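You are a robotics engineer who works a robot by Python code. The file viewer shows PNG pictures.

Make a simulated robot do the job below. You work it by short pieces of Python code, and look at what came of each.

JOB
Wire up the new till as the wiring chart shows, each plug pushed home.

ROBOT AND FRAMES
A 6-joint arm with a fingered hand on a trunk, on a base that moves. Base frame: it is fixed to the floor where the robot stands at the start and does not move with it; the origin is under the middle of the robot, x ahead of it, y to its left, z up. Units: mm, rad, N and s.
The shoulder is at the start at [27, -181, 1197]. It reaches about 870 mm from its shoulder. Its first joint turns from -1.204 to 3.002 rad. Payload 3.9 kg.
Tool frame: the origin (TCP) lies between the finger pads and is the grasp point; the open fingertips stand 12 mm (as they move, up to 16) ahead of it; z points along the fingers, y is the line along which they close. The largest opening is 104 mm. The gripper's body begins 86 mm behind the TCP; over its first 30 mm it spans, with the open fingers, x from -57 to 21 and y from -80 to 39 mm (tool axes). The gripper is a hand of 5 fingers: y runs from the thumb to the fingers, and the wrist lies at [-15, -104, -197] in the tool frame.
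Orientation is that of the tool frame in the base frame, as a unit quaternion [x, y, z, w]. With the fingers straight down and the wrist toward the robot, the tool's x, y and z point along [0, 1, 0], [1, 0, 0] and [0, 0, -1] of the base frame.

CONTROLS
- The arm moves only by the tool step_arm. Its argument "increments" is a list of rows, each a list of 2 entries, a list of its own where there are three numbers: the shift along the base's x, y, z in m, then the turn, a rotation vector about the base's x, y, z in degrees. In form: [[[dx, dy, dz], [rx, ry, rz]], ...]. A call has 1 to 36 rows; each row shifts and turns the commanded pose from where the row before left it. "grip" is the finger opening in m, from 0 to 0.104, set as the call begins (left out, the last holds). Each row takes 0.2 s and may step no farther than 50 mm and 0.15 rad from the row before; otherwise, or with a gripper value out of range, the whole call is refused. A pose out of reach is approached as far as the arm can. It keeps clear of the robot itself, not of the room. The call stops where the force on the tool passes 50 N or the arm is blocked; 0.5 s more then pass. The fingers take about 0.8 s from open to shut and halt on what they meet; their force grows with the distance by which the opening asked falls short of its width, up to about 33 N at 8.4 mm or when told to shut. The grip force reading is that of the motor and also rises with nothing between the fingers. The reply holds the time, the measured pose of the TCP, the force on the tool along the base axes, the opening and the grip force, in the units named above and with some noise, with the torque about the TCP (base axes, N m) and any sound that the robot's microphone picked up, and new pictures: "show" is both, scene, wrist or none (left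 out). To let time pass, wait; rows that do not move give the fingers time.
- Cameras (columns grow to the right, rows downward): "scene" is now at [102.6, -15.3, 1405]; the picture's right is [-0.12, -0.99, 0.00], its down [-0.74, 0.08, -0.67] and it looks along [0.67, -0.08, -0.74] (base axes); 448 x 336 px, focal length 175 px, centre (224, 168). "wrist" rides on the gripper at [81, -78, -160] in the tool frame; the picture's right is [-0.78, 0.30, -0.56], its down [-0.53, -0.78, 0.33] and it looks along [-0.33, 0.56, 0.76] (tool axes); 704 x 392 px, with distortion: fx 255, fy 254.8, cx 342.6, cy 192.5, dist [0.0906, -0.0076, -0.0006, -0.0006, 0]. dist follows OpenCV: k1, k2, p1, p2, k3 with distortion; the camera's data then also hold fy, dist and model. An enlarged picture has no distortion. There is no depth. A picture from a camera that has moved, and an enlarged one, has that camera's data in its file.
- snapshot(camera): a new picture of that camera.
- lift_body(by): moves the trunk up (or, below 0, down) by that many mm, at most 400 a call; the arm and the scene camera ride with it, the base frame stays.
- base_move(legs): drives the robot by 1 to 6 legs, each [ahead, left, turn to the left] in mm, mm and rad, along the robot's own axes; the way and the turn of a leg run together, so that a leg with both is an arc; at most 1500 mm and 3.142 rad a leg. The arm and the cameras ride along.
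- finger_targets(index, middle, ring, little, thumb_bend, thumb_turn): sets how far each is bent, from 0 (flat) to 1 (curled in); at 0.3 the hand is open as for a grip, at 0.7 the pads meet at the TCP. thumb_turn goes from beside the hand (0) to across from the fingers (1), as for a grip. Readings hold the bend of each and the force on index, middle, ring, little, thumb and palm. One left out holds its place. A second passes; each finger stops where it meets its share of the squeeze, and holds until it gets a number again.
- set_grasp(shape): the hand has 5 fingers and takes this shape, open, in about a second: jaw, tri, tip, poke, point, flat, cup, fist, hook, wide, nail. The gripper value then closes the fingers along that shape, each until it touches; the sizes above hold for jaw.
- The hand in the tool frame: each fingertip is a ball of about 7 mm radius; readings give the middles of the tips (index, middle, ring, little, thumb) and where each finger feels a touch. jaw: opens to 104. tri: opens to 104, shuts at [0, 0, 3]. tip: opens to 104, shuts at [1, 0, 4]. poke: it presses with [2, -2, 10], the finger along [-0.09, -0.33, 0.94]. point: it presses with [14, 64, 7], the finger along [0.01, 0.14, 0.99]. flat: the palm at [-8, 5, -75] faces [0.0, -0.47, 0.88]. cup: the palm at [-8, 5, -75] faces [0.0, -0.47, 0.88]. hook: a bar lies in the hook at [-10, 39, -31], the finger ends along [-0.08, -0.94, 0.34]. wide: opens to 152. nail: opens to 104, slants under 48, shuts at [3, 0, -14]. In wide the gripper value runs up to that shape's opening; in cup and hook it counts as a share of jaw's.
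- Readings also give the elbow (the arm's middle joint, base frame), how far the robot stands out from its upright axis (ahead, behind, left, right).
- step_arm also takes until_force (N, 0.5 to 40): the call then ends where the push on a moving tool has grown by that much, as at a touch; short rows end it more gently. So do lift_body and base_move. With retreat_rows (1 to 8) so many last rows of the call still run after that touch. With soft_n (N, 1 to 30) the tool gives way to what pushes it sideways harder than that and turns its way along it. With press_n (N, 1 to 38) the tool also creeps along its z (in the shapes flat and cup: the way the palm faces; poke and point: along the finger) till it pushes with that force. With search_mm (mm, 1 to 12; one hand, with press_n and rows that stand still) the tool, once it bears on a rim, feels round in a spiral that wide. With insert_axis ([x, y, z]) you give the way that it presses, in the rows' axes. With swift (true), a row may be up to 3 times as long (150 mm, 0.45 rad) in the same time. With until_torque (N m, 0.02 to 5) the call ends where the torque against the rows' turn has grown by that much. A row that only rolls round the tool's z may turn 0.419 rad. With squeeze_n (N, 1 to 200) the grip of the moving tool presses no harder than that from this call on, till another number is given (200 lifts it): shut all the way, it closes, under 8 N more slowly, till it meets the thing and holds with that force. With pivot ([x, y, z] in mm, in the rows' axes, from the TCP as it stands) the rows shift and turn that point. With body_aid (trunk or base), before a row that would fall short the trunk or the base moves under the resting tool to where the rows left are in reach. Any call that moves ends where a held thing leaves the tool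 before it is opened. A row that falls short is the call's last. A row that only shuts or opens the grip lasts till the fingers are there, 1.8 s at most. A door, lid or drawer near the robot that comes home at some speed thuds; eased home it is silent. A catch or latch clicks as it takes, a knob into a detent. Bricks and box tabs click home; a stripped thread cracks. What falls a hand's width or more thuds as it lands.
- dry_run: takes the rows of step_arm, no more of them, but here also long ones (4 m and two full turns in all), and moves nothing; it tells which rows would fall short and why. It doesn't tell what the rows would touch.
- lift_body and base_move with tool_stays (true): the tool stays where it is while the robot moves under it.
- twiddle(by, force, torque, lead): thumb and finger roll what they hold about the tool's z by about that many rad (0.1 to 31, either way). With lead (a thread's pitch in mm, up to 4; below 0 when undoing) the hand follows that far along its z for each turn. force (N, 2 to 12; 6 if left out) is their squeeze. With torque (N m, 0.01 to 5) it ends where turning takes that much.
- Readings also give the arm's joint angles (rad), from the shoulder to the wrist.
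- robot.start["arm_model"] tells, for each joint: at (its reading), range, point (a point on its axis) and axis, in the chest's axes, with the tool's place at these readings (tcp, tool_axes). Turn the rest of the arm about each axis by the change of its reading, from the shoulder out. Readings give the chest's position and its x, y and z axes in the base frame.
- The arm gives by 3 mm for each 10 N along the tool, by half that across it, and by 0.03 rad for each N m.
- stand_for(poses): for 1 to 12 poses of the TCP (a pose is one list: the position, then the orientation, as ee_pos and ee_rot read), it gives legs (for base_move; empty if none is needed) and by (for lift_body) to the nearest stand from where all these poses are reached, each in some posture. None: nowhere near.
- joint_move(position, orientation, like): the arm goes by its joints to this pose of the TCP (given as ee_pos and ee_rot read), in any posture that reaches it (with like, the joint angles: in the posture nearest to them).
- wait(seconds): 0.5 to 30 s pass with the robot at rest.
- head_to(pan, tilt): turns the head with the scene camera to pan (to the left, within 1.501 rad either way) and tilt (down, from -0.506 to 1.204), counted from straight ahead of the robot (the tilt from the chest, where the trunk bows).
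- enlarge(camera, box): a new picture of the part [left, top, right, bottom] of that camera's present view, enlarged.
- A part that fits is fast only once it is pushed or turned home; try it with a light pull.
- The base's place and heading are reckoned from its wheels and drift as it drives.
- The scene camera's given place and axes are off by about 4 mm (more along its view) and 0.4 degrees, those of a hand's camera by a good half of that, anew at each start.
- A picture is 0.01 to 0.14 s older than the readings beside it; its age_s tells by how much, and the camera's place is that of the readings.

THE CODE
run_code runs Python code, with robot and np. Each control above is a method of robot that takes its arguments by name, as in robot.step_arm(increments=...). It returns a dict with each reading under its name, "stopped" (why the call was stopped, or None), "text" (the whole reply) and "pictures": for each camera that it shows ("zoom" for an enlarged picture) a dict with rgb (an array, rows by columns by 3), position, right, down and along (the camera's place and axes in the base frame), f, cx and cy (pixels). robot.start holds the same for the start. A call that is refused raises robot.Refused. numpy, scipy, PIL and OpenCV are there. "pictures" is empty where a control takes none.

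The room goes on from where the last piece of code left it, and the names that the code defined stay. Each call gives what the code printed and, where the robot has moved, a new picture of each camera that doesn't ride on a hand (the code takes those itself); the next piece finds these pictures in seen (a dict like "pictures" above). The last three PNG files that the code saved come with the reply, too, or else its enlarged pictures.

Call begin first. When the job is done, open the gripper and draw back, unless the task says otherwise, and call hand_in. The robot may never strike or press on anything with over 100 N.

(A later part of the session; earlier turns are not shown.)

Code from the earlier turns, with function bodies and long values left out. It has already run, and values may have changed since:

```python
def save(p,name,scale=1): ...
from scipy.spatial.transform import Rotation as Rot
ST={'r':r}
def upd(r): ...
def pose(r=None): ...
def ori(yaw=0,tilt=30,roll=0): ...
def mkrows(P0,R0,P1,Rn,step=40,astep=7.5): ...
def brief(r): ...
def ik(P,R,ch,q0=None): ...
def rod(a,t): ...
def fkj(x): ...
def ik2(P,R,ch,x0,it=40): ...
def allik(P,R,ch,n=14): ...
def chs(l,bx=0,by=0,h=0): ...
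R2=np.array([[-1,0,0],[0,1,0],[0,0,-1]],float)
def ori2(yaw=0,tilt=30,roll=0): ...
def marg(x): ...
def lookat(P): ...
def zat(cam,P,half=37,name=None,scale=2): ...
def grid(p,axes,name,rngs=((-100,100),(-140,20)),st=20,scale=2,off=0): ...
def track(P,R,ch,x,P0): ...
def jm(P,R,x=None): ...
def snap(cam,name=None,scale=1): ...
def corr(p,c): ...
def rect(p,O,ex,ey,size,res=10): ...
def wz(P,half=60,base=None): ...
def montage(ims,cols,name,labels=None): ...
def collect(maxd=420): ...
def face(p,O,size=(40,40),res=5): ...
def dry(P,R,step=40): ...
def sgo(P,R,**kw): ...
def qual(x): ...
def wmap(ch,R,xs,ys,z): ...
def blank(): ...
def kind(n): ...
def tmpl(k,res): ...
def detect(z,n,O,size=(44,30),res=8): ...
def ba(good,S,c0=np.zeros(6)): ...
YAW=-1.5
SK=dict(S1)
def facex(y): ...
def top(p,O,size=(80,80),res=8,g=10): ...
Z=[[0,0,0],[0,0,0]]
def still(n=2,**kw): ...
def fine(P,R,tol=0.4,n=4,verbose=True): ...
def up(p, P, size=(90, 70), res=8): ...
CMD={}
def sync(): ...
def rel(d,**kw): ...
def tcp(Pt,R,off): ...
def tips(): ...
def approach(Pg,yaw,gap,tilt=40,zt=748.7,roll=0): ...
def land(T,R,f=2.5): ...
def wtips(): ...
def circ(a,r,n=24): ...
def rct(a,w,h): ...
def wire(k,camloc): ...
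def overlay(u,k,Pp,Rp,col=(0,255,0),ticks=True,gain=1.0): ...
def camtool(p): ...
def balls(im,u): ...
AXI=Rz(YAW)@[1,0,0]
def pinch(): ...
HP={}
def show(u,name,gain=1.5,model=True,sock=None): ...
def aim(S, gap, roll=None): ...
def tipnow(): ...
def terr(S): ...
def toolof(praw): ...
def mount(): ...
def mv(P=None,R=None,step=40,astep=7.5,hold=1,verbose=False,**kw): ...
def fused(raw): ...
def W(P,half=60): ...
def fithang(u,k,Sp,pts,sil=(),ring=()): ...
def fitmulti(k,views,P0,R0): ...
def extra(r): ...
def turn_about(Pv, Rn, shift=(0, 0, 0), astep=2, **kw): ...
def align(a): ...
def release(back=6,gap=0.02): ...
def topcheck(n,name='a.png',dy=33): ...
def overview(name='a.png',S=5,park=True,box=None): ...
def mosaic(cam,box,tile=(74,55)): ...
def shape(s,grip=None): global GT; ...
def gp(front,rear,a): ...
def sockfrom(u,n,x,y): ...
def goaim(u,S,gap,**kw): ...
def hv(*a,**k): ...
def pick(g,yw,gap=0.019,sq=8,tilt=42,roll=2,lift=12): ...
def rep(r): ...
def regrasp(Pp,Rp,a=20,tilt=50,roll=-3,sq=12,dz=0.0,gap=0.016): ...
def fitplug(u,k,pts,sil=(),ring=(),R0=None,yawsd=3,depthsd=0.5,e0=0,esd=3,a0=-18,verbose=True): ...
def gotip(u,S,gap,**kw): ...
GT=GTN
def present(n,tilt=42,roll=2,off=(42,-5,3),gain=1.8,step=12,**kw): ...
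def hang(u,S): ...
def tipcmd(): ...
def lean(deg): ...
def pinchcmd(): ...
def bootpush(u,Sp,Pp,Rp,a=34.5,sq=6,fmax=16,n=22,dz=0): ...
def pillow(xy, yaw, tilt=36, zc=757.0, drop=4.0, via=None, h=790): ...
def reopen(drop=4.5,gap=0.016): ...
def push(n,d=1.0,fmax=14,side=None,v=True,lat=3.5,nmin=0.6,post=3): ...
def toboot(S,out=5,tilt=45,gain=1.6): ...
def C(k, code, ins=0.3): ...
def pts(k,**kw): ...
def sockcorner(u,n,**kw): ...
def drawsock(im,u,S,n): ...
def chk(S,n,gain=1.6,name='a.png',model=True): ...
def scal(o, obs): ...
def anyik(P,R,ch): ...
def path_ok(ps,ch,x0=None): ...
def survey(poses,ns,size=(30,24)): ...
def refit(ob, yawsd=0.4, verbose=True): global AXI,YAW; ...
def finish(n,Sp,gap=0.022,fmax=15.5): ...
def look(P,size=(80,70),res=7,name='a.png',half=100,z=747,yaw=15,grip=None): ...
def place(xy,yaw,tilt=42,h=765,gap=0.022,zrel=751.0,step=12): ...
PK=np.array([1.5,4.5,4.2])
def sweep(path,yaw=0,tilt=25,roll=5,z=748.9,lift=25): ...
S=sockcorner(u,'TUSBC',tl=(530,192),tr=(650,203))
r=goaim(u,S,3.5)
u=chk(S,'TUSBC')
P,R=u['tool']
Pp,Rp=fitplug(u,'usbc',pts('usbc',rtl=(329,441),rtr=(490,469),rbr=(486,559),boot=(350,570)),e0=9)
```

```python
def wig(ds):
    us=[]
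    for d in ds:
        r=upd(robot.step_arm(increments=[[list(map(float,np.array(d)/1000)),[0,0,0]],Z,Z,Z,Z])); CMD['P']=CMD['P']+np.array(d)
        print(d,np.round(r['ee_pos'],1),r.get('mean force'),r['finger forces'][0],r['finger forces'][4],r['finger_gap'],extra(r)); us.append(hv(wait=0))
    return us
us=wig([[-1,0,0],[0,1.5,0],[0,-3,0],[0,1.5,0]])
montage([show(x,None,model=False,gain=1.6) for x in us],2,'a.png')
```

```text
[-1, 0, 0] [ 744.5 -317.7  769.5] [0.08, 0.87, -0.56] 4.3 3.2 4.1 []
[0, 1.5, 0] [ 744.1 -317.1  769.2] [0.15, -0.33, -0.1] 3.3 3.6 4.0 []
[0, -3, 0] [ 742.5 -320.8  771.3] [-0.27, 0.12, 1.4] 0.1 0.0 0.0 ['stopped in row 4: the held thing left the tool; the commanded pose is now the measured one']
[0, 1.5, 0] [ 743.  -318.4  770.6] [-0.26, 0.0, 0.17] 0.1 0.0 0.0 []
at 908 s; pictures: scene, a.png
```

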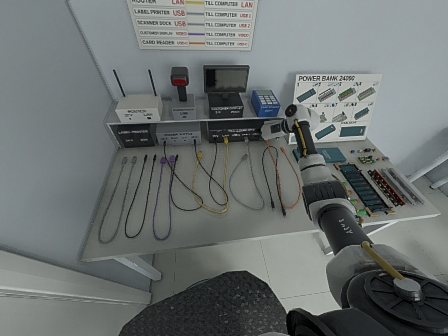

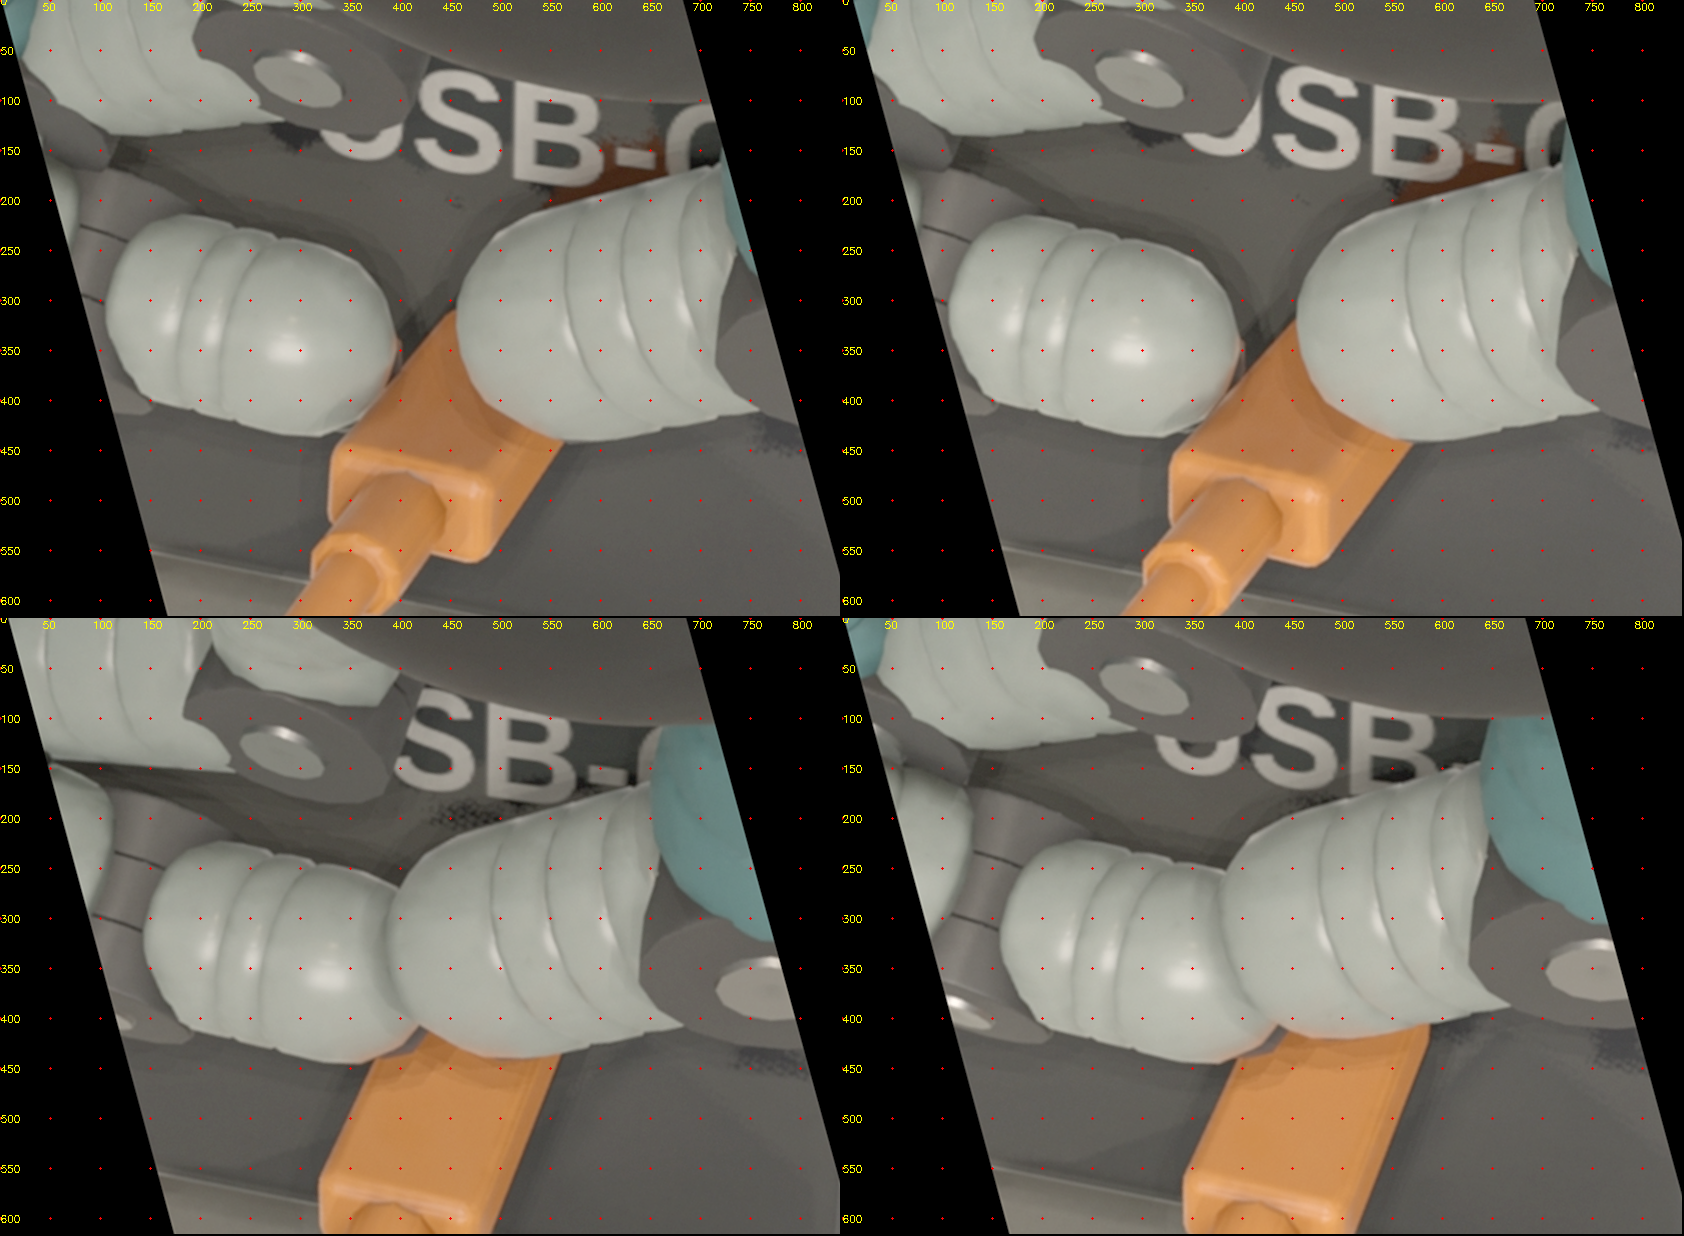

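```python
sync(); r=still(6,grip=0.019); rep(r)
Rg=ori2(YAW,45,3); mv(tcp(S-AXI*(4+24.5+10)+[0,0,2],Rg,GT),Rg,step=3,astep=2)
u=hv('a.png',sock=S,gain=1.6,size=(64,52))
```

```text
pos [743.0, -318.4, 770.6] F [0.33, -0.07, -0.01] gap 18.7 ff [0.0, 0.0, 0.0, 0.1, 0.0] mid [ 732.46 -316.02  780.29]
at 912 s; pictures: scene, a.png
```

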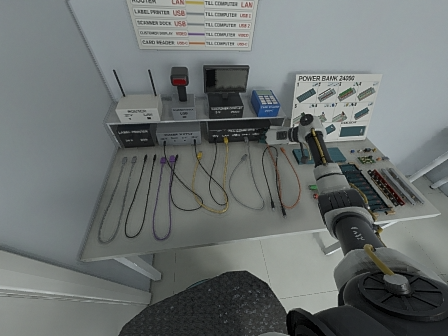

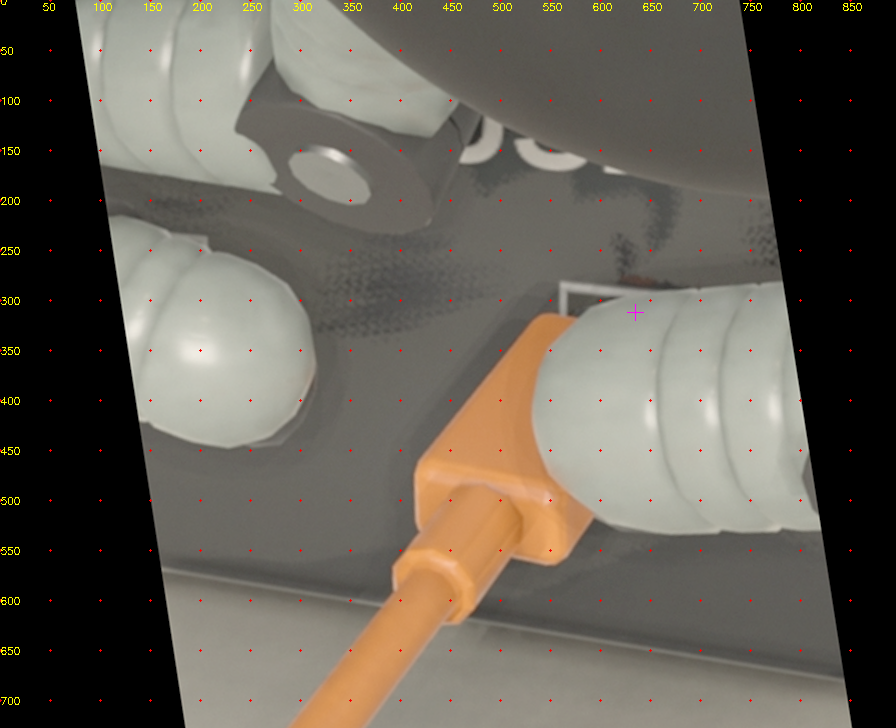

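```python
S2=sockcorner(u,'TUSBC',tl=(559,281))
Pp,Rp=fithang(u,'usbc',S2,pts('usbc',rtl=(416,463),rtr=(571,485),rbr=(562,566),ftl=(540,313),boot=(435,587)))
save(dict(rgb=drawsock(overlay(u,'usbc',Pp,Rp,gain=1.6),u,S2,'TUSBC')),'a.png')
```

```text
socket [[0.   0.59 0.48]]
front [ 752.12 -319.29  767.8 ] ypr [ 1.03 16.32  4.59] out by 5.2 res [ 1.  -0.4 -2.2  1.2  0.7 -1.2 -1.2 -0.3  0.8  0.1]
at 912 s; pictures: a.png
```

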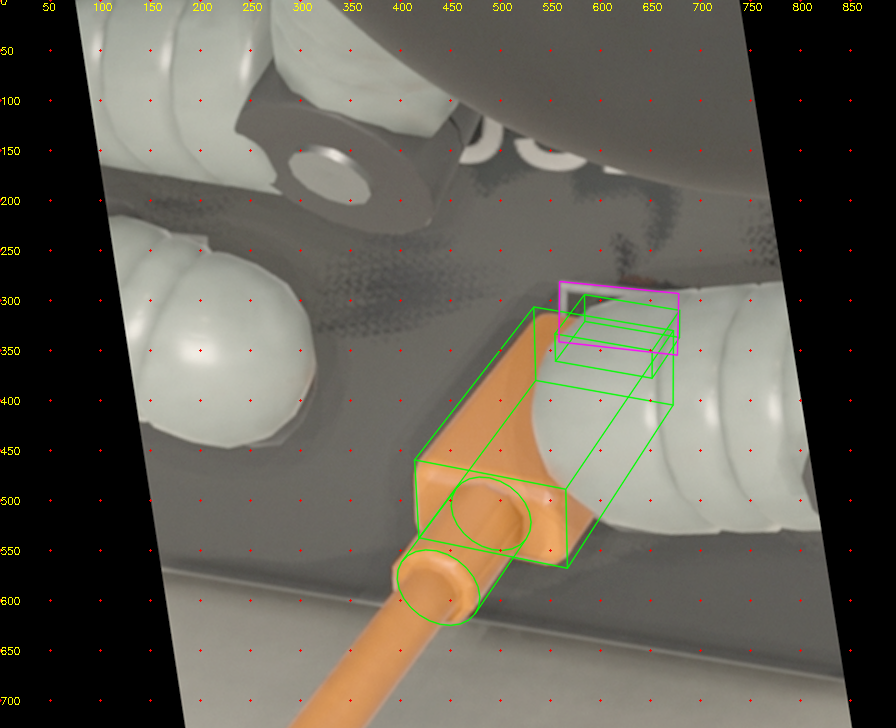

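```python
sn=bootpush(u,(S+S2)/2,Pp,Rp,a=33,sq=6,fmax=18)
```

```text
to boot [  1.23  -1.28 -14.58]
pos [733.8, -320.9, 750.1] F [-0.9, 0.14, -0.07] gap 1.1 ff [3.5, 0.1, 0.1, 0.0, 2.6] mid [ 721.12 -324.4   758.46] touch: [[0.7, 1.6, -12.6], -, -, -, [2.8, -4.7, -15.6]] 
to axis [ 0.04  1.46 11.69]
pos [732.5, -320.4, 761.2] F [-3.5, -1.4, -0.9] gap 0.3 ff [5.7, 0.1, 0.1, 0.1, 5.1] mid [ 718.91 -322.68  768.96] touch: [[1.3, 3.0, -11.2], -, -, -, [-0.6, -6.3, -13.4]] 
1: x733 F(-6.4 -0.1 -1.3) N7/7 | 2: x734 F(-8.0 -0.5 -1.2) N8/7 | 3: x734 F(-8.0 -0.2 -1.2) N9/6 | 4: x735 F(-9.3 -0.1 -1.0) N9/7 | 5: x735 F(-10.2 -0.1 -1.3) N10/8 | 6: x734 F(-12.2 0.5 -1.1) N11/7 | 7: x736 F(-13.3 0.4 -1.1) N12/8 | 8: x736 F(-13.1 0.3 -1.4) N12/8 | 9: x739 F(-12.3 0.6 -1.5) N12/8 ['heard: snap'] | 10: x739 F(-13.0 1.2 -1.6) N13/7 | 11: x739 F(-15.6 1.0 -1.7) N14/9 | 12: x739 F(-17.8 1.2 -1.8) N15/11
pos [739.1, -318.4, 760.2] F [-17.79, 0.75, -1.59] gap 2.3 ff [14.7, 0.0, 0.0, 0.1, 10.8] mid [ 724.85 -321.79  768.71] touch: [[0.0, 3.6, -12.4], -, -, -, [-0.1, -6.5, -12.5]]
at 931 s; pictures: scene, a.png
```

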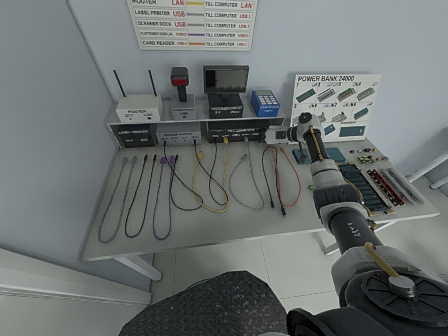

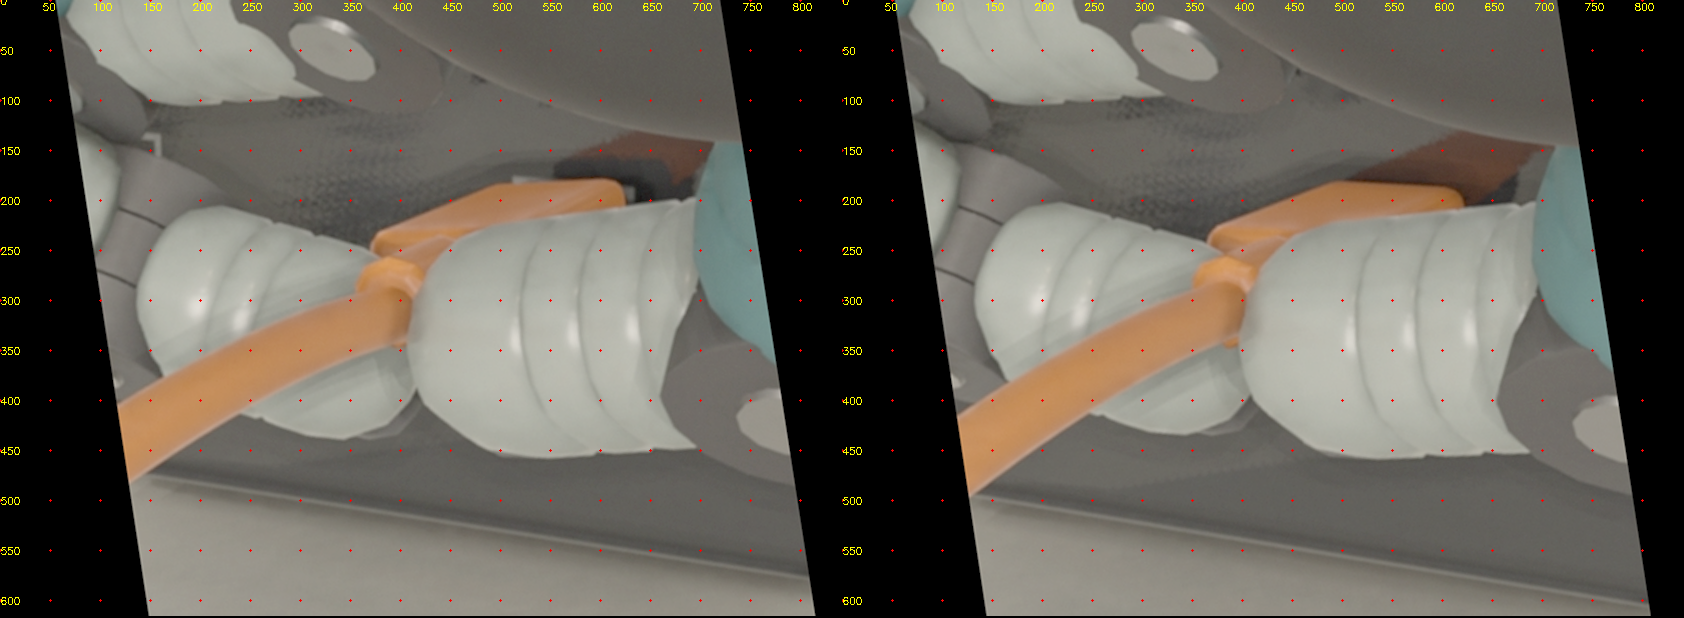

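```python
release(back=6,gap=0.022); SK['TUSBC']=(S+S2)/2
u=topcheck('TUSBC','a.png')
```

```text
at 939 s; pictures: scene, a.png
```

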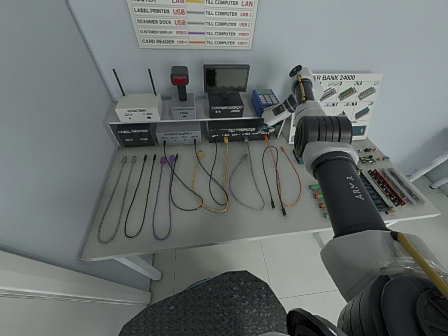

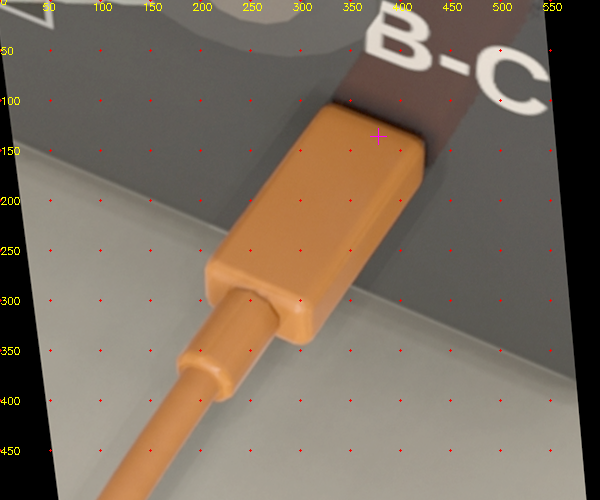

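```python
x=overview(S=6)
```

```text
at 942 s; pictures: scene, a.png
```

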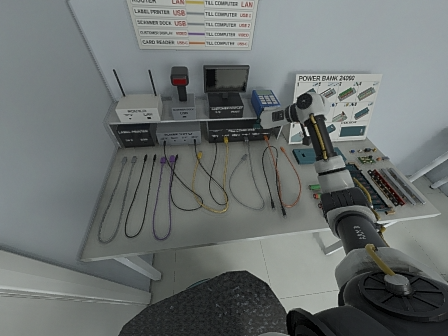

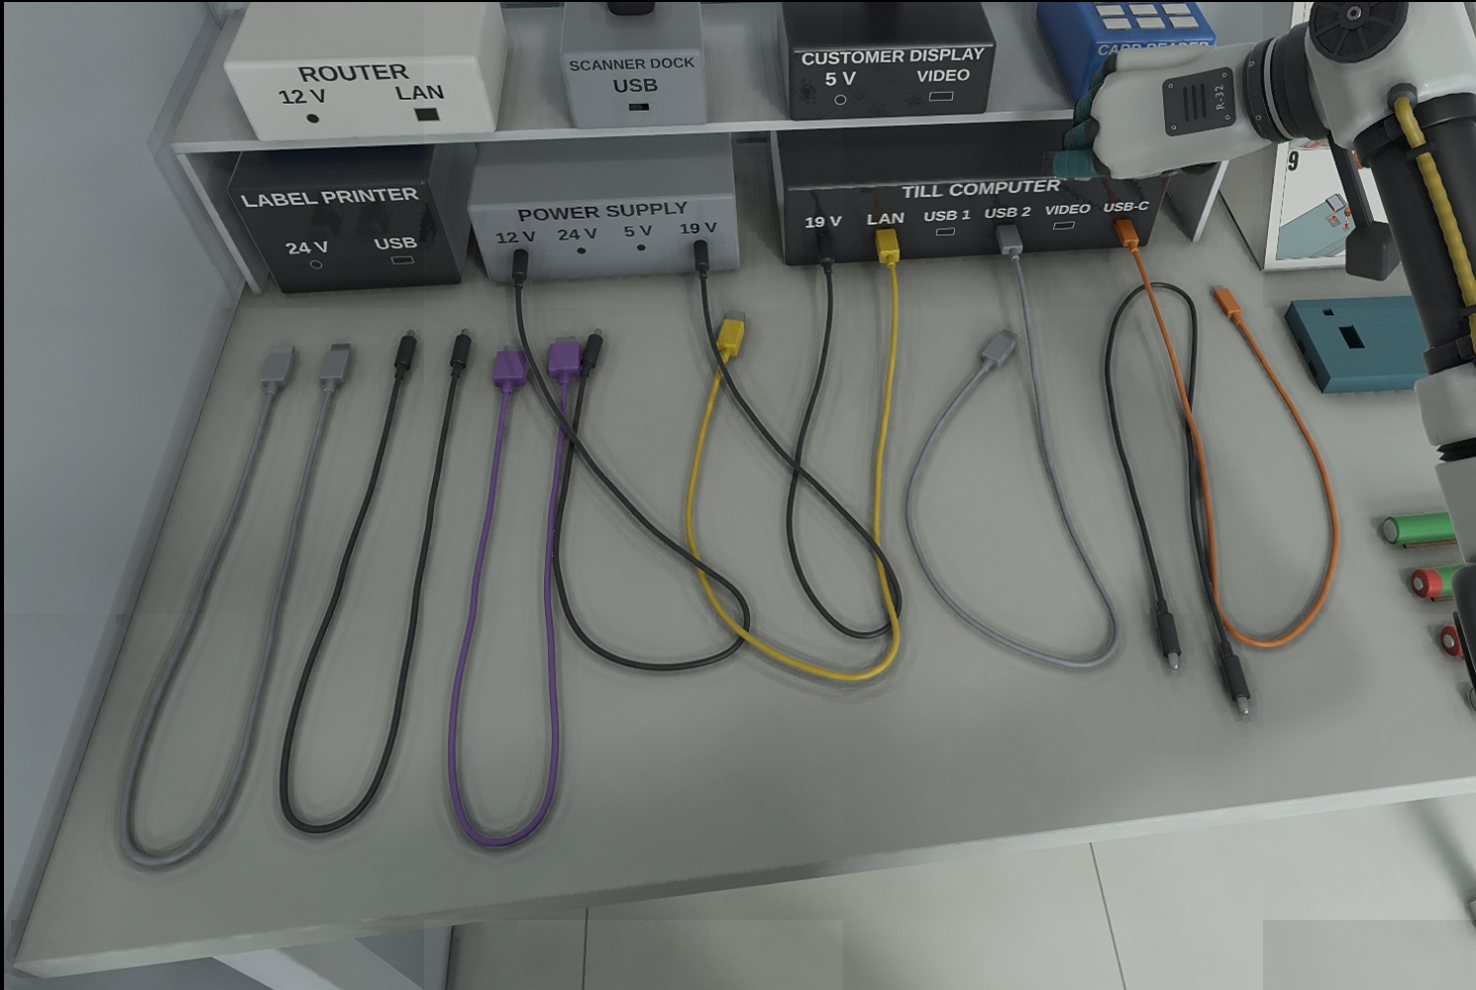

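```python
print(dry(np.array([690,-50,850.]),ori2(10,20)))
mv([690,-50,850],ori2(10,20))
r=upd(robot.base_move(legs=[[0,0,0.229]],tool_stays=True)); print(brief(r))
r=upd(robot.lift_body(by=25,tool_stays=True)); print(r['text']); sync()
```

```text
every row is in reach
pos [689.6, -54.3, 847.9] F [-0.5, 0.5, 0.4] T [-0.01, 0.01, -0.02] gap 23.6 ff [0.1, 0.0, 0.1, 0.0, 0.0, 0.0]
time_s: 947.7
ee_pos: [690.6, -54.5, 847.8]
ee_rot: [-0.083, 0.981, 0.016, 0.173]
wrist_force: [-0.1, -0.2, 0.1]
wrist_torque: [0.0, 0.01, 0.02]
finger_gap: 23.6
gripper_force: 0.1
shape: nail
bend: [0.72, 0.93, 0.95, 0.96, 0.5, 1.0]
finger forces: [0.1, 0.0, 0.0, 0.1, 0.1, 0.1]
fingertips: [[1.8, 19.0, -14.1], [-8.6, -3.4, -46.9], [-24.7, -7.4, -55.6], [-34.9, -8.5, -61.9], [3.0, -19.1, -15.9]]
joint angles: [0.714, 0.555, 0.0, 1.541, 1.091, -1.632, -1.267]
elbow: [362.9, -214.7, 925.8]
trunk travel left (down, up): [-249.0, 208.0]
robot x, y, heading: [9.5, 10.8, 0.429]
stands out: [632.0, 300.0, 284.0, 480.0]
chest position: [13.1, 14.0, 1144.4]
chest axes: [[0.9026, 0.4144, -0.1163], [-0.4168, 0.909, 0.0033], [0.1071, 0.0456, 0.9932]]
head pan, tilt: [-0.374, 0.744]
at 948 s; pictures: scene
```

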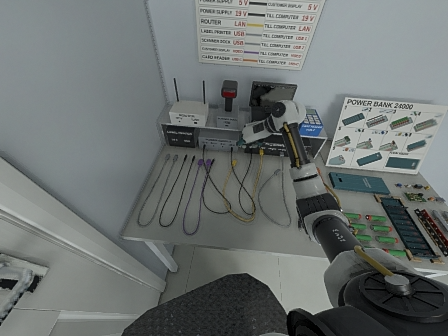

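```python
free=['P24','PUSB','S24','S5','TUSB1','TVID','R12','RLAN','SUSB','D5','DVID']
poses=[(np.array([700,-140,815.]),ori2(0,40)),(np.array([690,-60,830.]),ori2(0,40)),(np.array([680,120,820.]),ori2(0,40)),(np.array([690,200,830.]),ori2(10,40)),(np.array([690,280,820.]),ori2(10,40))]
ob=survey(poses,free); print([n for n,_,_ in ob])
refit(ob); print({k:v.round(1).tolist() for k,v in SK.items()})
```

```text
['TUSB1', 'S24', 'S5', 'PUSB', 'P24', 'PUSB']
refit [-0.14 -3.68 -0.16  0.19] 6 rms 0.43629852287397786
[('TUSB1', [0.4, -0.2]), ('S24', [-1.0, 0.2]), ('S5', [-0.9, 0.0]), ('PUSB', [0.1, 0.3]), ('P24', [0.3, -0.2]), ('PUSB', [0.3, 0.0])]
YAW -1.445354039492312
{'R12': [774.9, 247.0, 891.9], 'RLAN': [773.2, 177.0, 891.9], 'SUSB': [768.0, 41.4, 891.9], 'D5': [764.9, -93.0, 891.1], 'DVID': [763.1, -163.4, 891.0], 'P24': [773.2, 285.1, 770.5], 'PUSB': [771.7, 225.1, 770.5], 'S12': [771.0, 142.8, 768.7], 'S24': [769.4, 98.6, 768.9], 'S5': [768.0, 54.5, 769.1], 'S19': [766.9, 9.7, 769.5], 'T19': [764.3, -83.8, 769.8], 'TLAN': [763.1, -131.0, 769.3], 'TUSB1': [761.9, -179.0, 769.3], 'TUSB2': [760.7, -227.0, 769.5], 'TVID': [759.5, -275.0, 769.3], 'TUSBC': [758.3, -323.2, 770.1], 'CUSBC': [758.0, -307.4, 891.9]}
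at 957 s; pictures: scene, 1654_zoom.png, 1659_zoom.png, 1660_zoom.png
```

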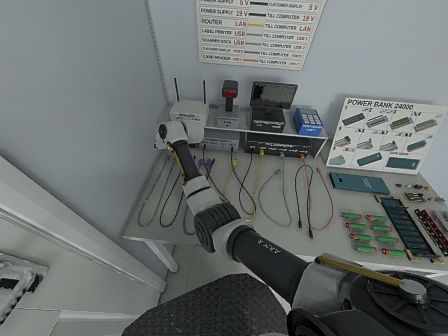

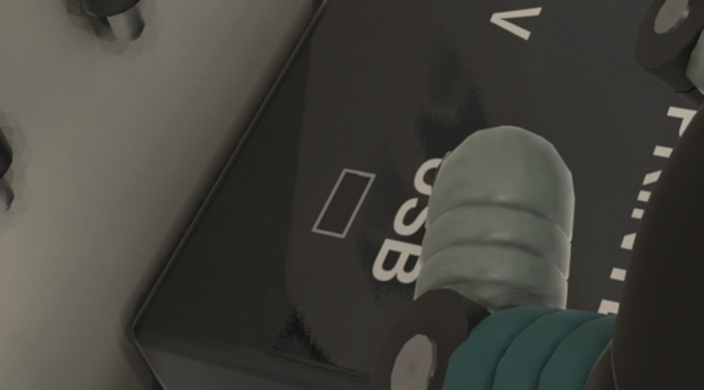

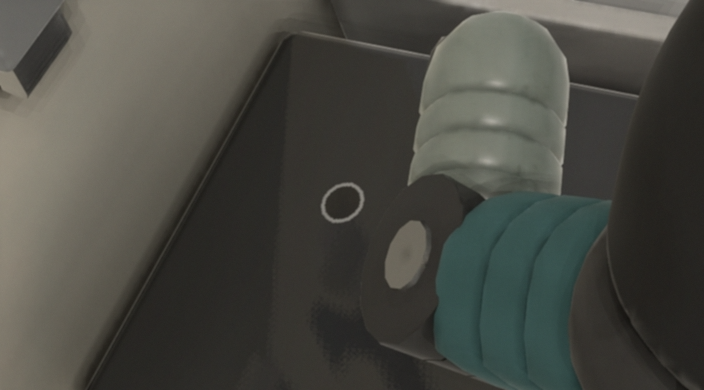

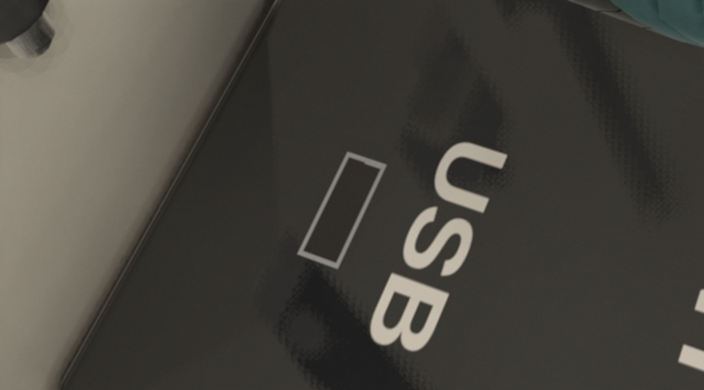

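```python
p=look([680,125],size=(190,130),res=5,half=170)
```

```text
at 959 s; pictures: scene, a.png
```

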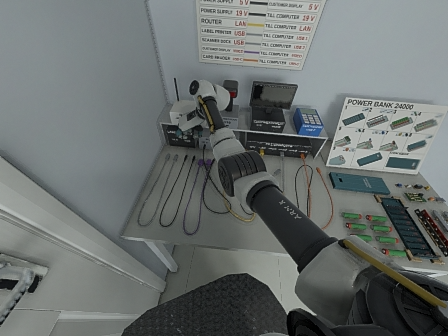

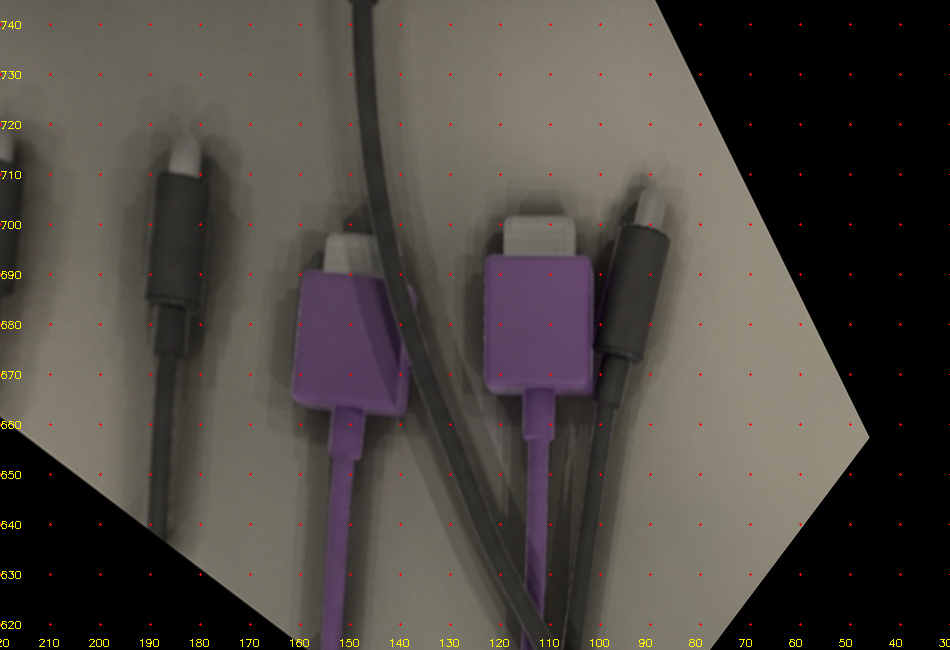

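```python
upd(robot.set_grasp(shape='poke')); sync()
def drag(path,ztop,yaw=0,tilt=25,roll=5,f=2.5,extra_=0.3,lift=25):
    R=ori2(yaw,tilt,roll); z=ztop+7; T=tcp([path[0][0],path[0][1],z],R,PK)
    t=dry(T+[0,0,30],R)
    if 'short' in t: print(t); return
    mv(T+[0,0,30],R); mv(T+[0,0,10],R,step=10); mv(T+[0,0,8],R)
    r=mv(T+[0,0,-4],R,step=2,until_force=f); P,Rm=pose(); print('landed',P+Rm@PK, r['wrist_force'])
    rel([0,0,-extra_],step=1); z0=CMD['P'][2]
    for q in path[1:]:
        Tq=tcp([q[0],q[1],z],R,PK); Tq[2]=z0
        r=mv(Tq,R,step=5,press_n=3,insert_axis=[0,0,-1]); z0=CMD['P'][2]; print(pose()[0]+R@PK, r['wrist_force'],r['stopped'])
    rel([0,0,lift],step=10)
drag([(673,152),(631,155)],752.5)
p=look([650,135],size=(190,130),res=5,half=170)
```

```text
landed [672.83 153.46 759.06] [0.6, -0.1, 0.8]
[631.32 154.97 751.07] [0.3, -0.5, 1.7] None
at 972 s; pictures: scene, a.png
```

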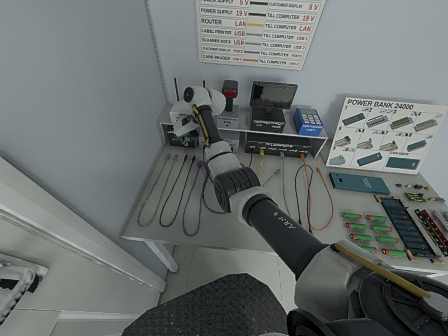

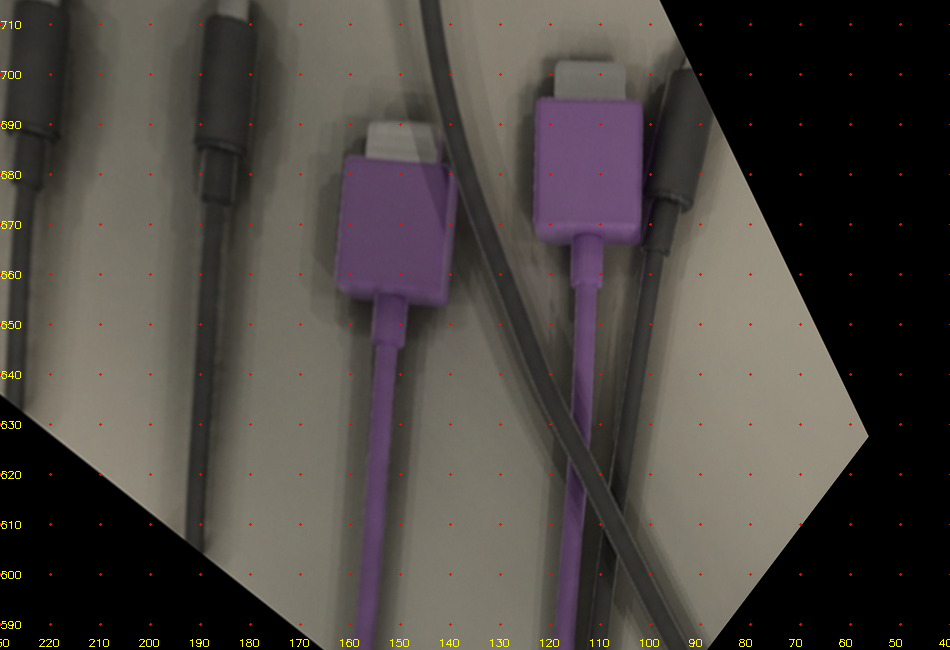

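```python
sweep([(704,151.5),(685,152),(664,153)],tilt=15,roll=0)
p=look([650,135],size=(190,130),res=5,half=170)
```

```text
landed [704.83 152.81 747.67] [-0.4, 0.9, -0.6]
[684.84 150.7  749.55] [-0.1, -0.3, 0.0] None
[663.84 155.4  748.85] [0.1, -0.1, 1.0] None
at 982 s; pictures: scene, a.png
```

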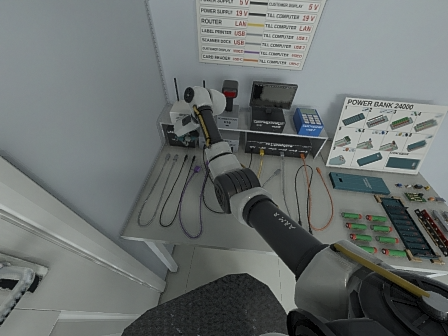

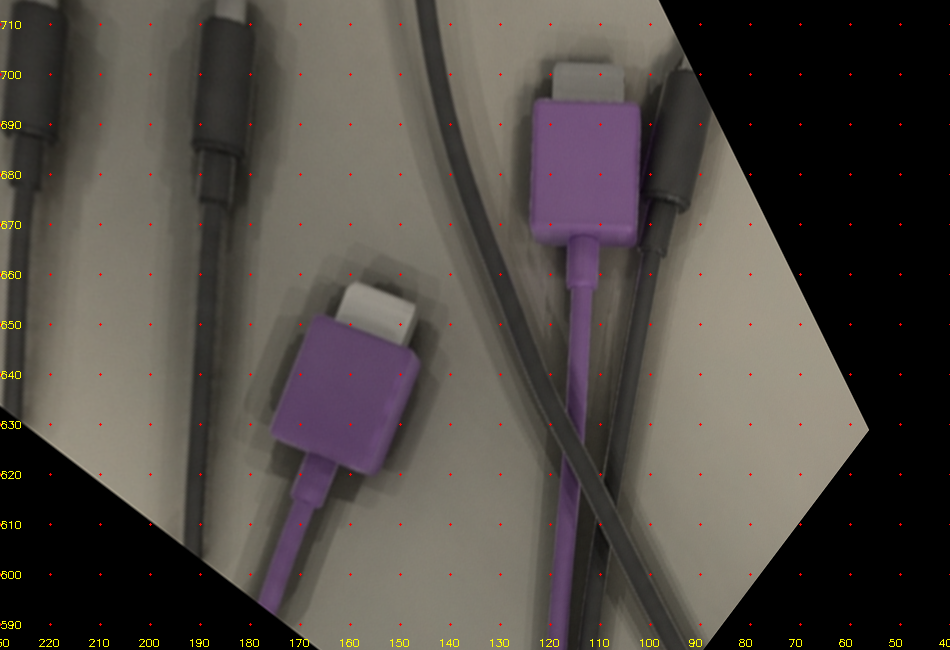

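```python
shape('tip',0.028); sync()
g,yw=gp((647.3,156.0),(623.3,165.0),16); print(g,yw)
T,Rg=approach(g,yw,0.028,tilt=42,roll=2,zt=749.5); land(T,Rg); u=hv('a.png')
```

```text
[632.32 161.62] -20.556045219583467
would fall short: row 5, 6 (row 5: the arm would meet the robot's body; short by 14.0 mm and 0.122 rad; no clear posture reaches the last pose from here; it does with the base 71.0 mm ahead and 71.0 to the left; it does with the tool turned by [-0.175, 0.07, -0.175] rad about the base axes; with body_aid the robot looks for a place from which the rows are in reach)
pos [647.4, 175.6, 809.5] F [0.5, -0.2, 0.8] T [-0.02, -0.02, -0.02] gap 29.5 ff [0.0, 0.0, 0.0, 0.0, 0.0, 0.1] | out of reach, approached as far as the arm can: row 5 (row 5: the arm would meet the robot's body; short by 14.0 mm and 0.122 rad) ; joints allow a turn about the tool's z of: [0.0, -2.094]
pos [647.0, 175.9, 810.0] F [0.0, -0.7, 0.0] T [0.03, 0.0, -0.02] gap 29.5 ff [0.0, 0.0, 0.1, 0.1, 0.0, 0.0] | out of reach, approached as far as the arm can: row 1 (row 1: the arm would meet the robot's body; short by 11.0 mm and 0.07 rad) ; joints allow a turn about the tool's z of: [0.0, -2.094]
pos [647.1, 176.1, 809.9] F [0.2, -0.2, 0.2] T [0.0, -0.01, -0.01] gap 29.5 ff [0.0, 0.0, 0.1, 0.0, 0.0, 0.0] | out of reach, approached as far as the arm can: row 1 (row 1: the arm would meet the robot's body; short by 25.0 mm and 0.122 rad) ; joints allow a turn about the tool's z of: [0.0, -2.094]
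landed [16.03 12.42 56.21] tips [652.41 195.63 804.7 ] [645.03 153.68 805.99]
at 995 s; pictures: scene, a.png
```

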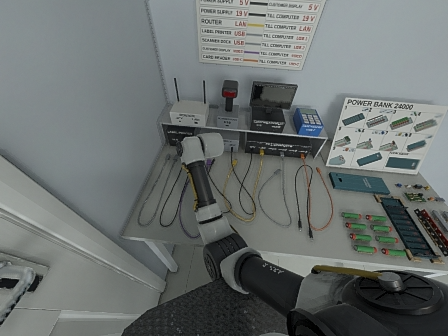

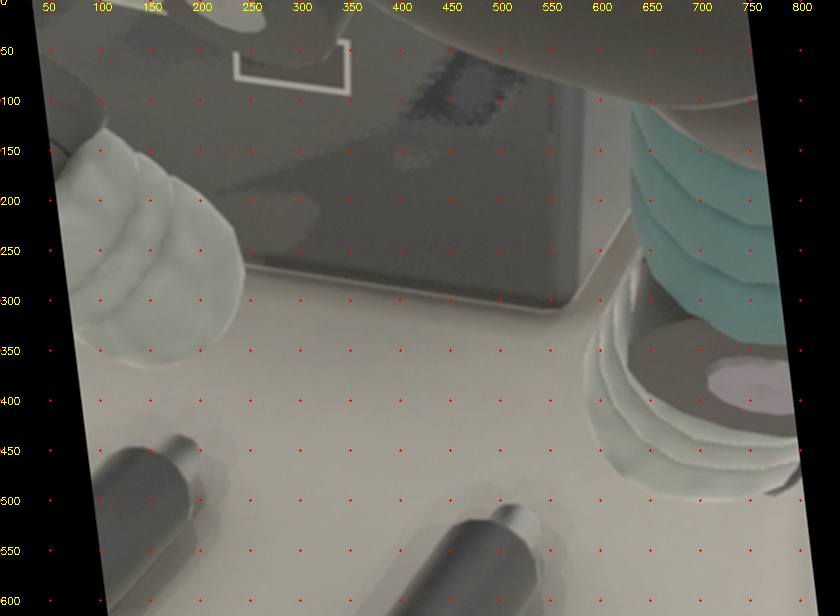

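```python
def approach(Pg,yaw,gap,tilt=40,zt=748.7,roll=0):
    R=ori2(yaw,tilt,roll); T=tcp([Pg[0],Pg[1],zt],R,GT)
    for TT in (T+[0,0,40],T):
        t=dry(TT,R)
        if 'short' in t: raise RuntimeError(t)
    mv(T+[0,0,40],R,grip=gap); mv(T+[0,0,16],R,step=12)
    P,Rm=pose(); e=(P-T)[:2]
    if np.linalg.norm(e)>1.2: mv(T+[0,0,14],R)
    return T,R
mv([660,170,830],ori2(0,35,2))
for yw_ in (-20,-12,-6,0):
    for tl in (30,36,42):
      for ro in (2,-4):
        R=ori2(yw_,tl,ro); t=dry(tcp([g[0],g[1],748],R,GT),R); print(yw_,tl,ro,t[:130])
```

```text
-20 30 2 would fall short: row 4 (row 4: the arm would meet the robot's body; short by 24.0 mm and 0.105 rad; the last pose is in reach wit
-20 30 -4 would fall short: row 3, 4 (row 3: the arm would meet the robot's body; short by 3.0 mm and 0.017 rad; the last pose is in reach w
-20 36 2 would fall short: row 3, 4 (row 3: the arm would meet the robot's body; short by 14.0 mm and 0.052 rad; the last pose is in reach 
-20 36 -4 would fall short: row 3, 4 (row 3: the arm would meet the robot's body; short by 17.0 mm and 0.07 rad; the last pose is in reach w
-20 42 2 would fall short: row 3, 4 (row 3: the arm would meet the robot's body; short by 23.0 mm and 0.105 rad; no clear posture reaches t
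-20 42 -4 would fall short: row 3, 4 (row 3: the arm would meet the robot's body; short by 26.0 mm and 0.122 rad; the last pose is in reach 
-12 30 2 every row is in reach
-12 30 -4 would fall short: row 3 (row 3: the arm would meet the robot's body; short by 10.0 mm and 0.035 rad; another posture of the arm re
-12 36 2 would fall short: row 3 (row 3: the arm would meet the robot's body; short by 24.0 mm and 0.087 rad; another posture of the arm re
-12 36 -4 would fall short: row 3 (row 3: the arm would meet the robot's body; short by 30.0 mm and 0.105 rad; the last pose is in reach wit
-12 42 2 would fall short: row 3, 4 (row 3: the arm would meet the robot's body; short by 11.0 mm and 0.035 rad; another posture of the arm
-12 42 -4 would fall short: row 3, 4 (row 3: the arm would meet the robot's body; short by 16.0 mm and 0.052 rad; the last pose is in reach 
-6 30 2 every row is in reach
-6 30 -4 every row is in reach
-6 36 2 would fall short: row 3 (row 3: the arm would meet the robot's body; short by 3.0 mm and 0.0 rad; another posture of the arm reach
-6 36 -4 would fall short: row 3 (row 3: the arm would meet the robot's body; short by 17.0 mm and 0.035 rad; another posture of the arm re
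-6 42 2 would fall short: row 3 (row 3: the arm would meet the robot's body; short by 24.0 mm and 0.07 rad; another posture of the arm rea
-6 42 -4 would fall short: row 3 (row 3: the arm would meet the robot's body; short by 31.0 mm and 0.087 rad; another posture of the arm re
0 30 2 every row is in reach
0 30 -4 every row is in reach
0 36 2 every row is in reach
0 36 -4 every row is in reach
0 42 2 every row is in reach
0 42 -4 would fall short: row 3 (row 3: the arm would meet the robot's body; short by 17.0 mm and 0.035 rad; another posture of the arm re
at 996 s; pictures: scene
```

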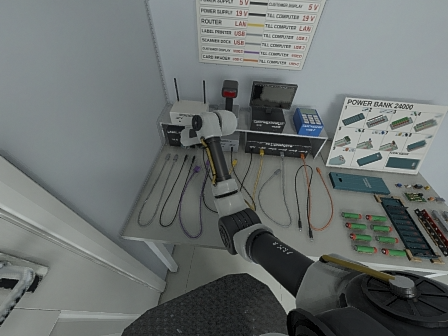

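```python
def ps(P,R): return list(map(float,P))+list(map(float,Rot.from_matrix(R).as_quat()))
for yw_,tl in ((-20,42),(-20,38),(-15,42)):
    R=ori2(yw_,tl,2); T=tcp([g[0],g[1],748],R,GT); print(dry(T,R))
R=ori2(-20,42,2); T=tcp([g[0],g[1],748],R,GT)
print(robot.stand_for(poses=[ps(T,R),ps(T+[0,0,40],R)])['text'])
```

```text
would fall short: row 3, 4 (row 3: the arm would meet the robot's body; short by 23.0 mm and 0.105 rad; no clear posture reaches the last pose from here; it does with the base 71.0 mm ahead and 71.0 to the left; it does with the tool turned by [-0.175, 0.07, -0.175] rad about the base axes; with body_aid the robot looks for a place from which the rows are in reach)
would fall short: row 3, 4 (row 3: the arm would meet the robot's body; short by 17.0 mm and 0.07 rad; the last pose is in reach with the trunk moved by 150.0 mm; with body_aid the robot looks for a place from which the rows are in reach)
would fall short: row 3, 4 (row 3: the arm would meet the robot's body; short by 16.0 mm and 0.07 rad; the last pose is in reach with the trunk moved by 100.0 mm; with body_aid the robot looks for a place from which the rows are in reach)
legs: [[-75.0, 75.0, 0.0]]
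by: -100.0
at 996 s; pictures: scene
```

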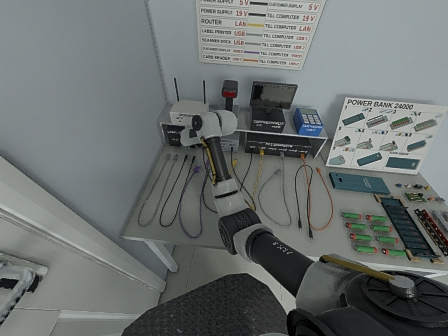

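```python
r=upd(robot.lift_body(by=110,tool_stays=True)); print(brief(r),r['chest position']); sync()
for yw_,tl in ((-20,42),(-20,40),(-17,42),(-15,42)):
    R=ori2(yw_,tl,2); T=tcp([g[0],g[1],746],R,GT); print(yw_,tl,dry(T,R)[:200],'|',dry(T+[0,0,40],R)[:100])
```

```text
pos [664.6, 174.8, 847.6] F [0.3, -0.1, 0.1] T [0.02, -0.03, -0.01] gap 29.5 ff [0.1, 0.0, 0.1, 0.1, 0.0, 0.0] [-7.5, 4.3, 1254.5]
-20 42 would fall short: row 3, 4 (row 3: the arm would meet the robot's body; short by 9.0 mm and 0.035 rad; the last pose is in reach with the trunk moved by 50.0 mm; with body_aid the robot looks for a pl | would fall short: row 3, 4 (row 3: the arm would meet the robot's body; short by 9.0 mm and 0.07 rad
-20 40 would fall short: row 3, 4 (row 3: the arm would meet the robot's body; short by 6.0 mm and 0.035 rad; the last pose is in reach with the trunk moved by 50.0 mm; with body_aid the robot looks for a pl | would fall short: row 3, 4 (row 3: the arm would meet the robot's body; short by 7.0 mm and 0.052 ra
-17 42 would fall short: row 3, 4 (row 3: the arm would meet the robot's body; short by 4.0 mm and 0.017 rad; the last pose is in reach with the trunk moved by 50.0 mm; with body_aid the robot looks for a pl | would fall short: row 3, 4 (row 3: the arm would meet the robot's body; short by 6.0 mm and 0.035 ra
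-15 42 would fall short: row 4 (row 4: the arm would meet the robot's body; short by 25.0 mm and 0.105 rad; another posture of the arm reaches the last pose; with body_aid the robot looks for a place from wh | would fall short: row 3, 4 (row 3: the arm would meet the robot's body; short by 4.0 mm and 0.017 ra
at 998 s; pictures: scene
```

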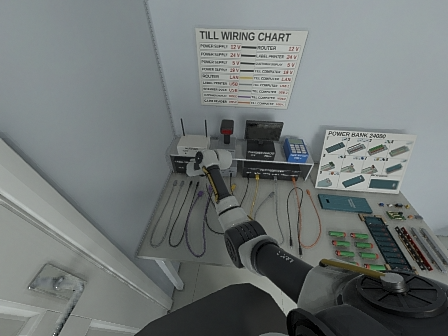

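```python
r=upd(robot.lift_body(by=60,tool_stays=True)); print(brief(r),r['chest position'],r['joint angles']); sync()
for yw_,tl in ((-20,42),(-20,40),(-17,42),(-15,42),(-15,40),(-15,38)):
    R=ori2(yw_,tl,2); T=tcp([g[0],g[1],746],R,GT); print(yw_,tl,dry(T,R)[:200],'|',dry(T+[0,0,40],R)[:100])
```

```text
pos [664.7, 174.5, 848.1] F [0.4, -0.5, -0.7] T [-0.01, 0.0, 0.03] gap 29.5 ff [0.1, 0.0, 0.0, 0.0, 0.0, 0.0] [-13.0, 1.3, 1317.3] [0.665, -0.059, 0.0, 0.955, 0.515, -0.983, -1.566]
-20 42 every row is in reach | would fall short: row 4 (row 4: the arm would meet the robot's body; short by 16.0 mm and 0.122 rad;
-20 40 every row is in reach | would fall short: row 4 (row 4: the arm would meet the robot's body; short by 14.0 mm and 0.105 rad;
-17 42 every row is in reach | would fall short: row 4 (row 4: the arm would meet the robot's body; short by 13.0 mm and 0.087 rad;
-15 42 every row is in reach | would fall short: row 4 (row 4: the arm would meet the robot's body; short by 10.0 mm and 0.07 rad; 
-15 40 every row is in reach | would fall short: row 4 (row 4: the arm would meet the robot's body; short by 6.0 mm and 0.035 rad; 
-15 38 every row is in reach | every row is in reach
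at 1000 s; pictures: scene
```

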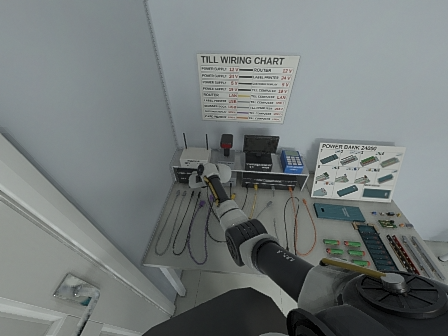

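```python
R1=ori2(-6,42,2); Rg=ori2(-19,42,2); T=tcp([g[0],g[1],749.5],Rg,GT)
print(dry(T+[0,0,45],R1)); mv(T+[0,0,45],R1,grip=0.028)
t=dry(T+[0,0,17],Rg); print(t)
if 'short' not in t:
    mv(T+[0,0,17],Rg,step=8,astep=4); mv(T+[0,0,15],Rg); land(T,Rg); u=hv('a.png')
```

```text
every row is in reach
would fall short: row 1, 2 (row 1: the arm would meet the robot's body; short by 5.0 mm and 0.035 rad; another posture of the arm reaches the last pose; with body_aid the robot looks for a place from which the rows are in reach)
at 1001 s; pictures: scene
```

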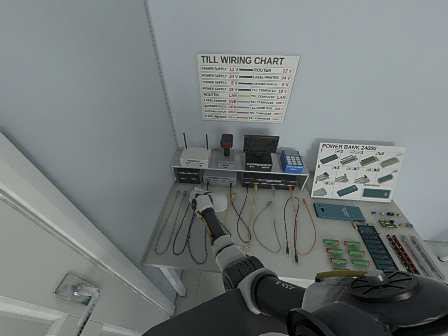

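```python
for yw_ in (-17,-15,-13,-11,-9):
    Rg=ori2(yw_,41,2); T=tcp([g[0],g[1],749.5],Rg,GT)
    rows=mkrows(CMD['P'],CMD['R'],T+[0,0,17],Rg,8,4)+mkrows(T+[0,0,17],Rg,T+[0,0,-4],Rg,4,4)
    t=robot.dry_run(increments=rows)['text']; print(yw_,t[:150])
```

```text
-17 would fall short: row 3, 4 (row 3: the arm would meet the robot's body; short by 7.0 mm and 0.035 rad; another posture of the arm reaches the last pos
-15 would fall short: row 4 (row 4: the arm would meet the robot's body; short by 5.0 mm and 0.017 rad; another posture of the arm reaches the last pose; 
-13 every row is in reach
fingertips at the last pose, as now bent (base frame): [[638.0, 183.0, 746.0], [605.0, 163.0, 790.0], [611.0, 158.0, 807.0], [61
-11 every row is in reach
fingertips at the last pose, as now bent (base frame): [[637.0, 183.0, 746.0], [605.0, 162.0, 790.0], [611.0, 157.0, 807.0], [61
-9 every row is in reach
fingertips at the last pose, as now bent (base frame): [[636.0, 183.0, 746.0], [605.0, 161.0, 790.0], [611.0, 157.0, 807.0], [61
at 1001 s; pictures: scene
```

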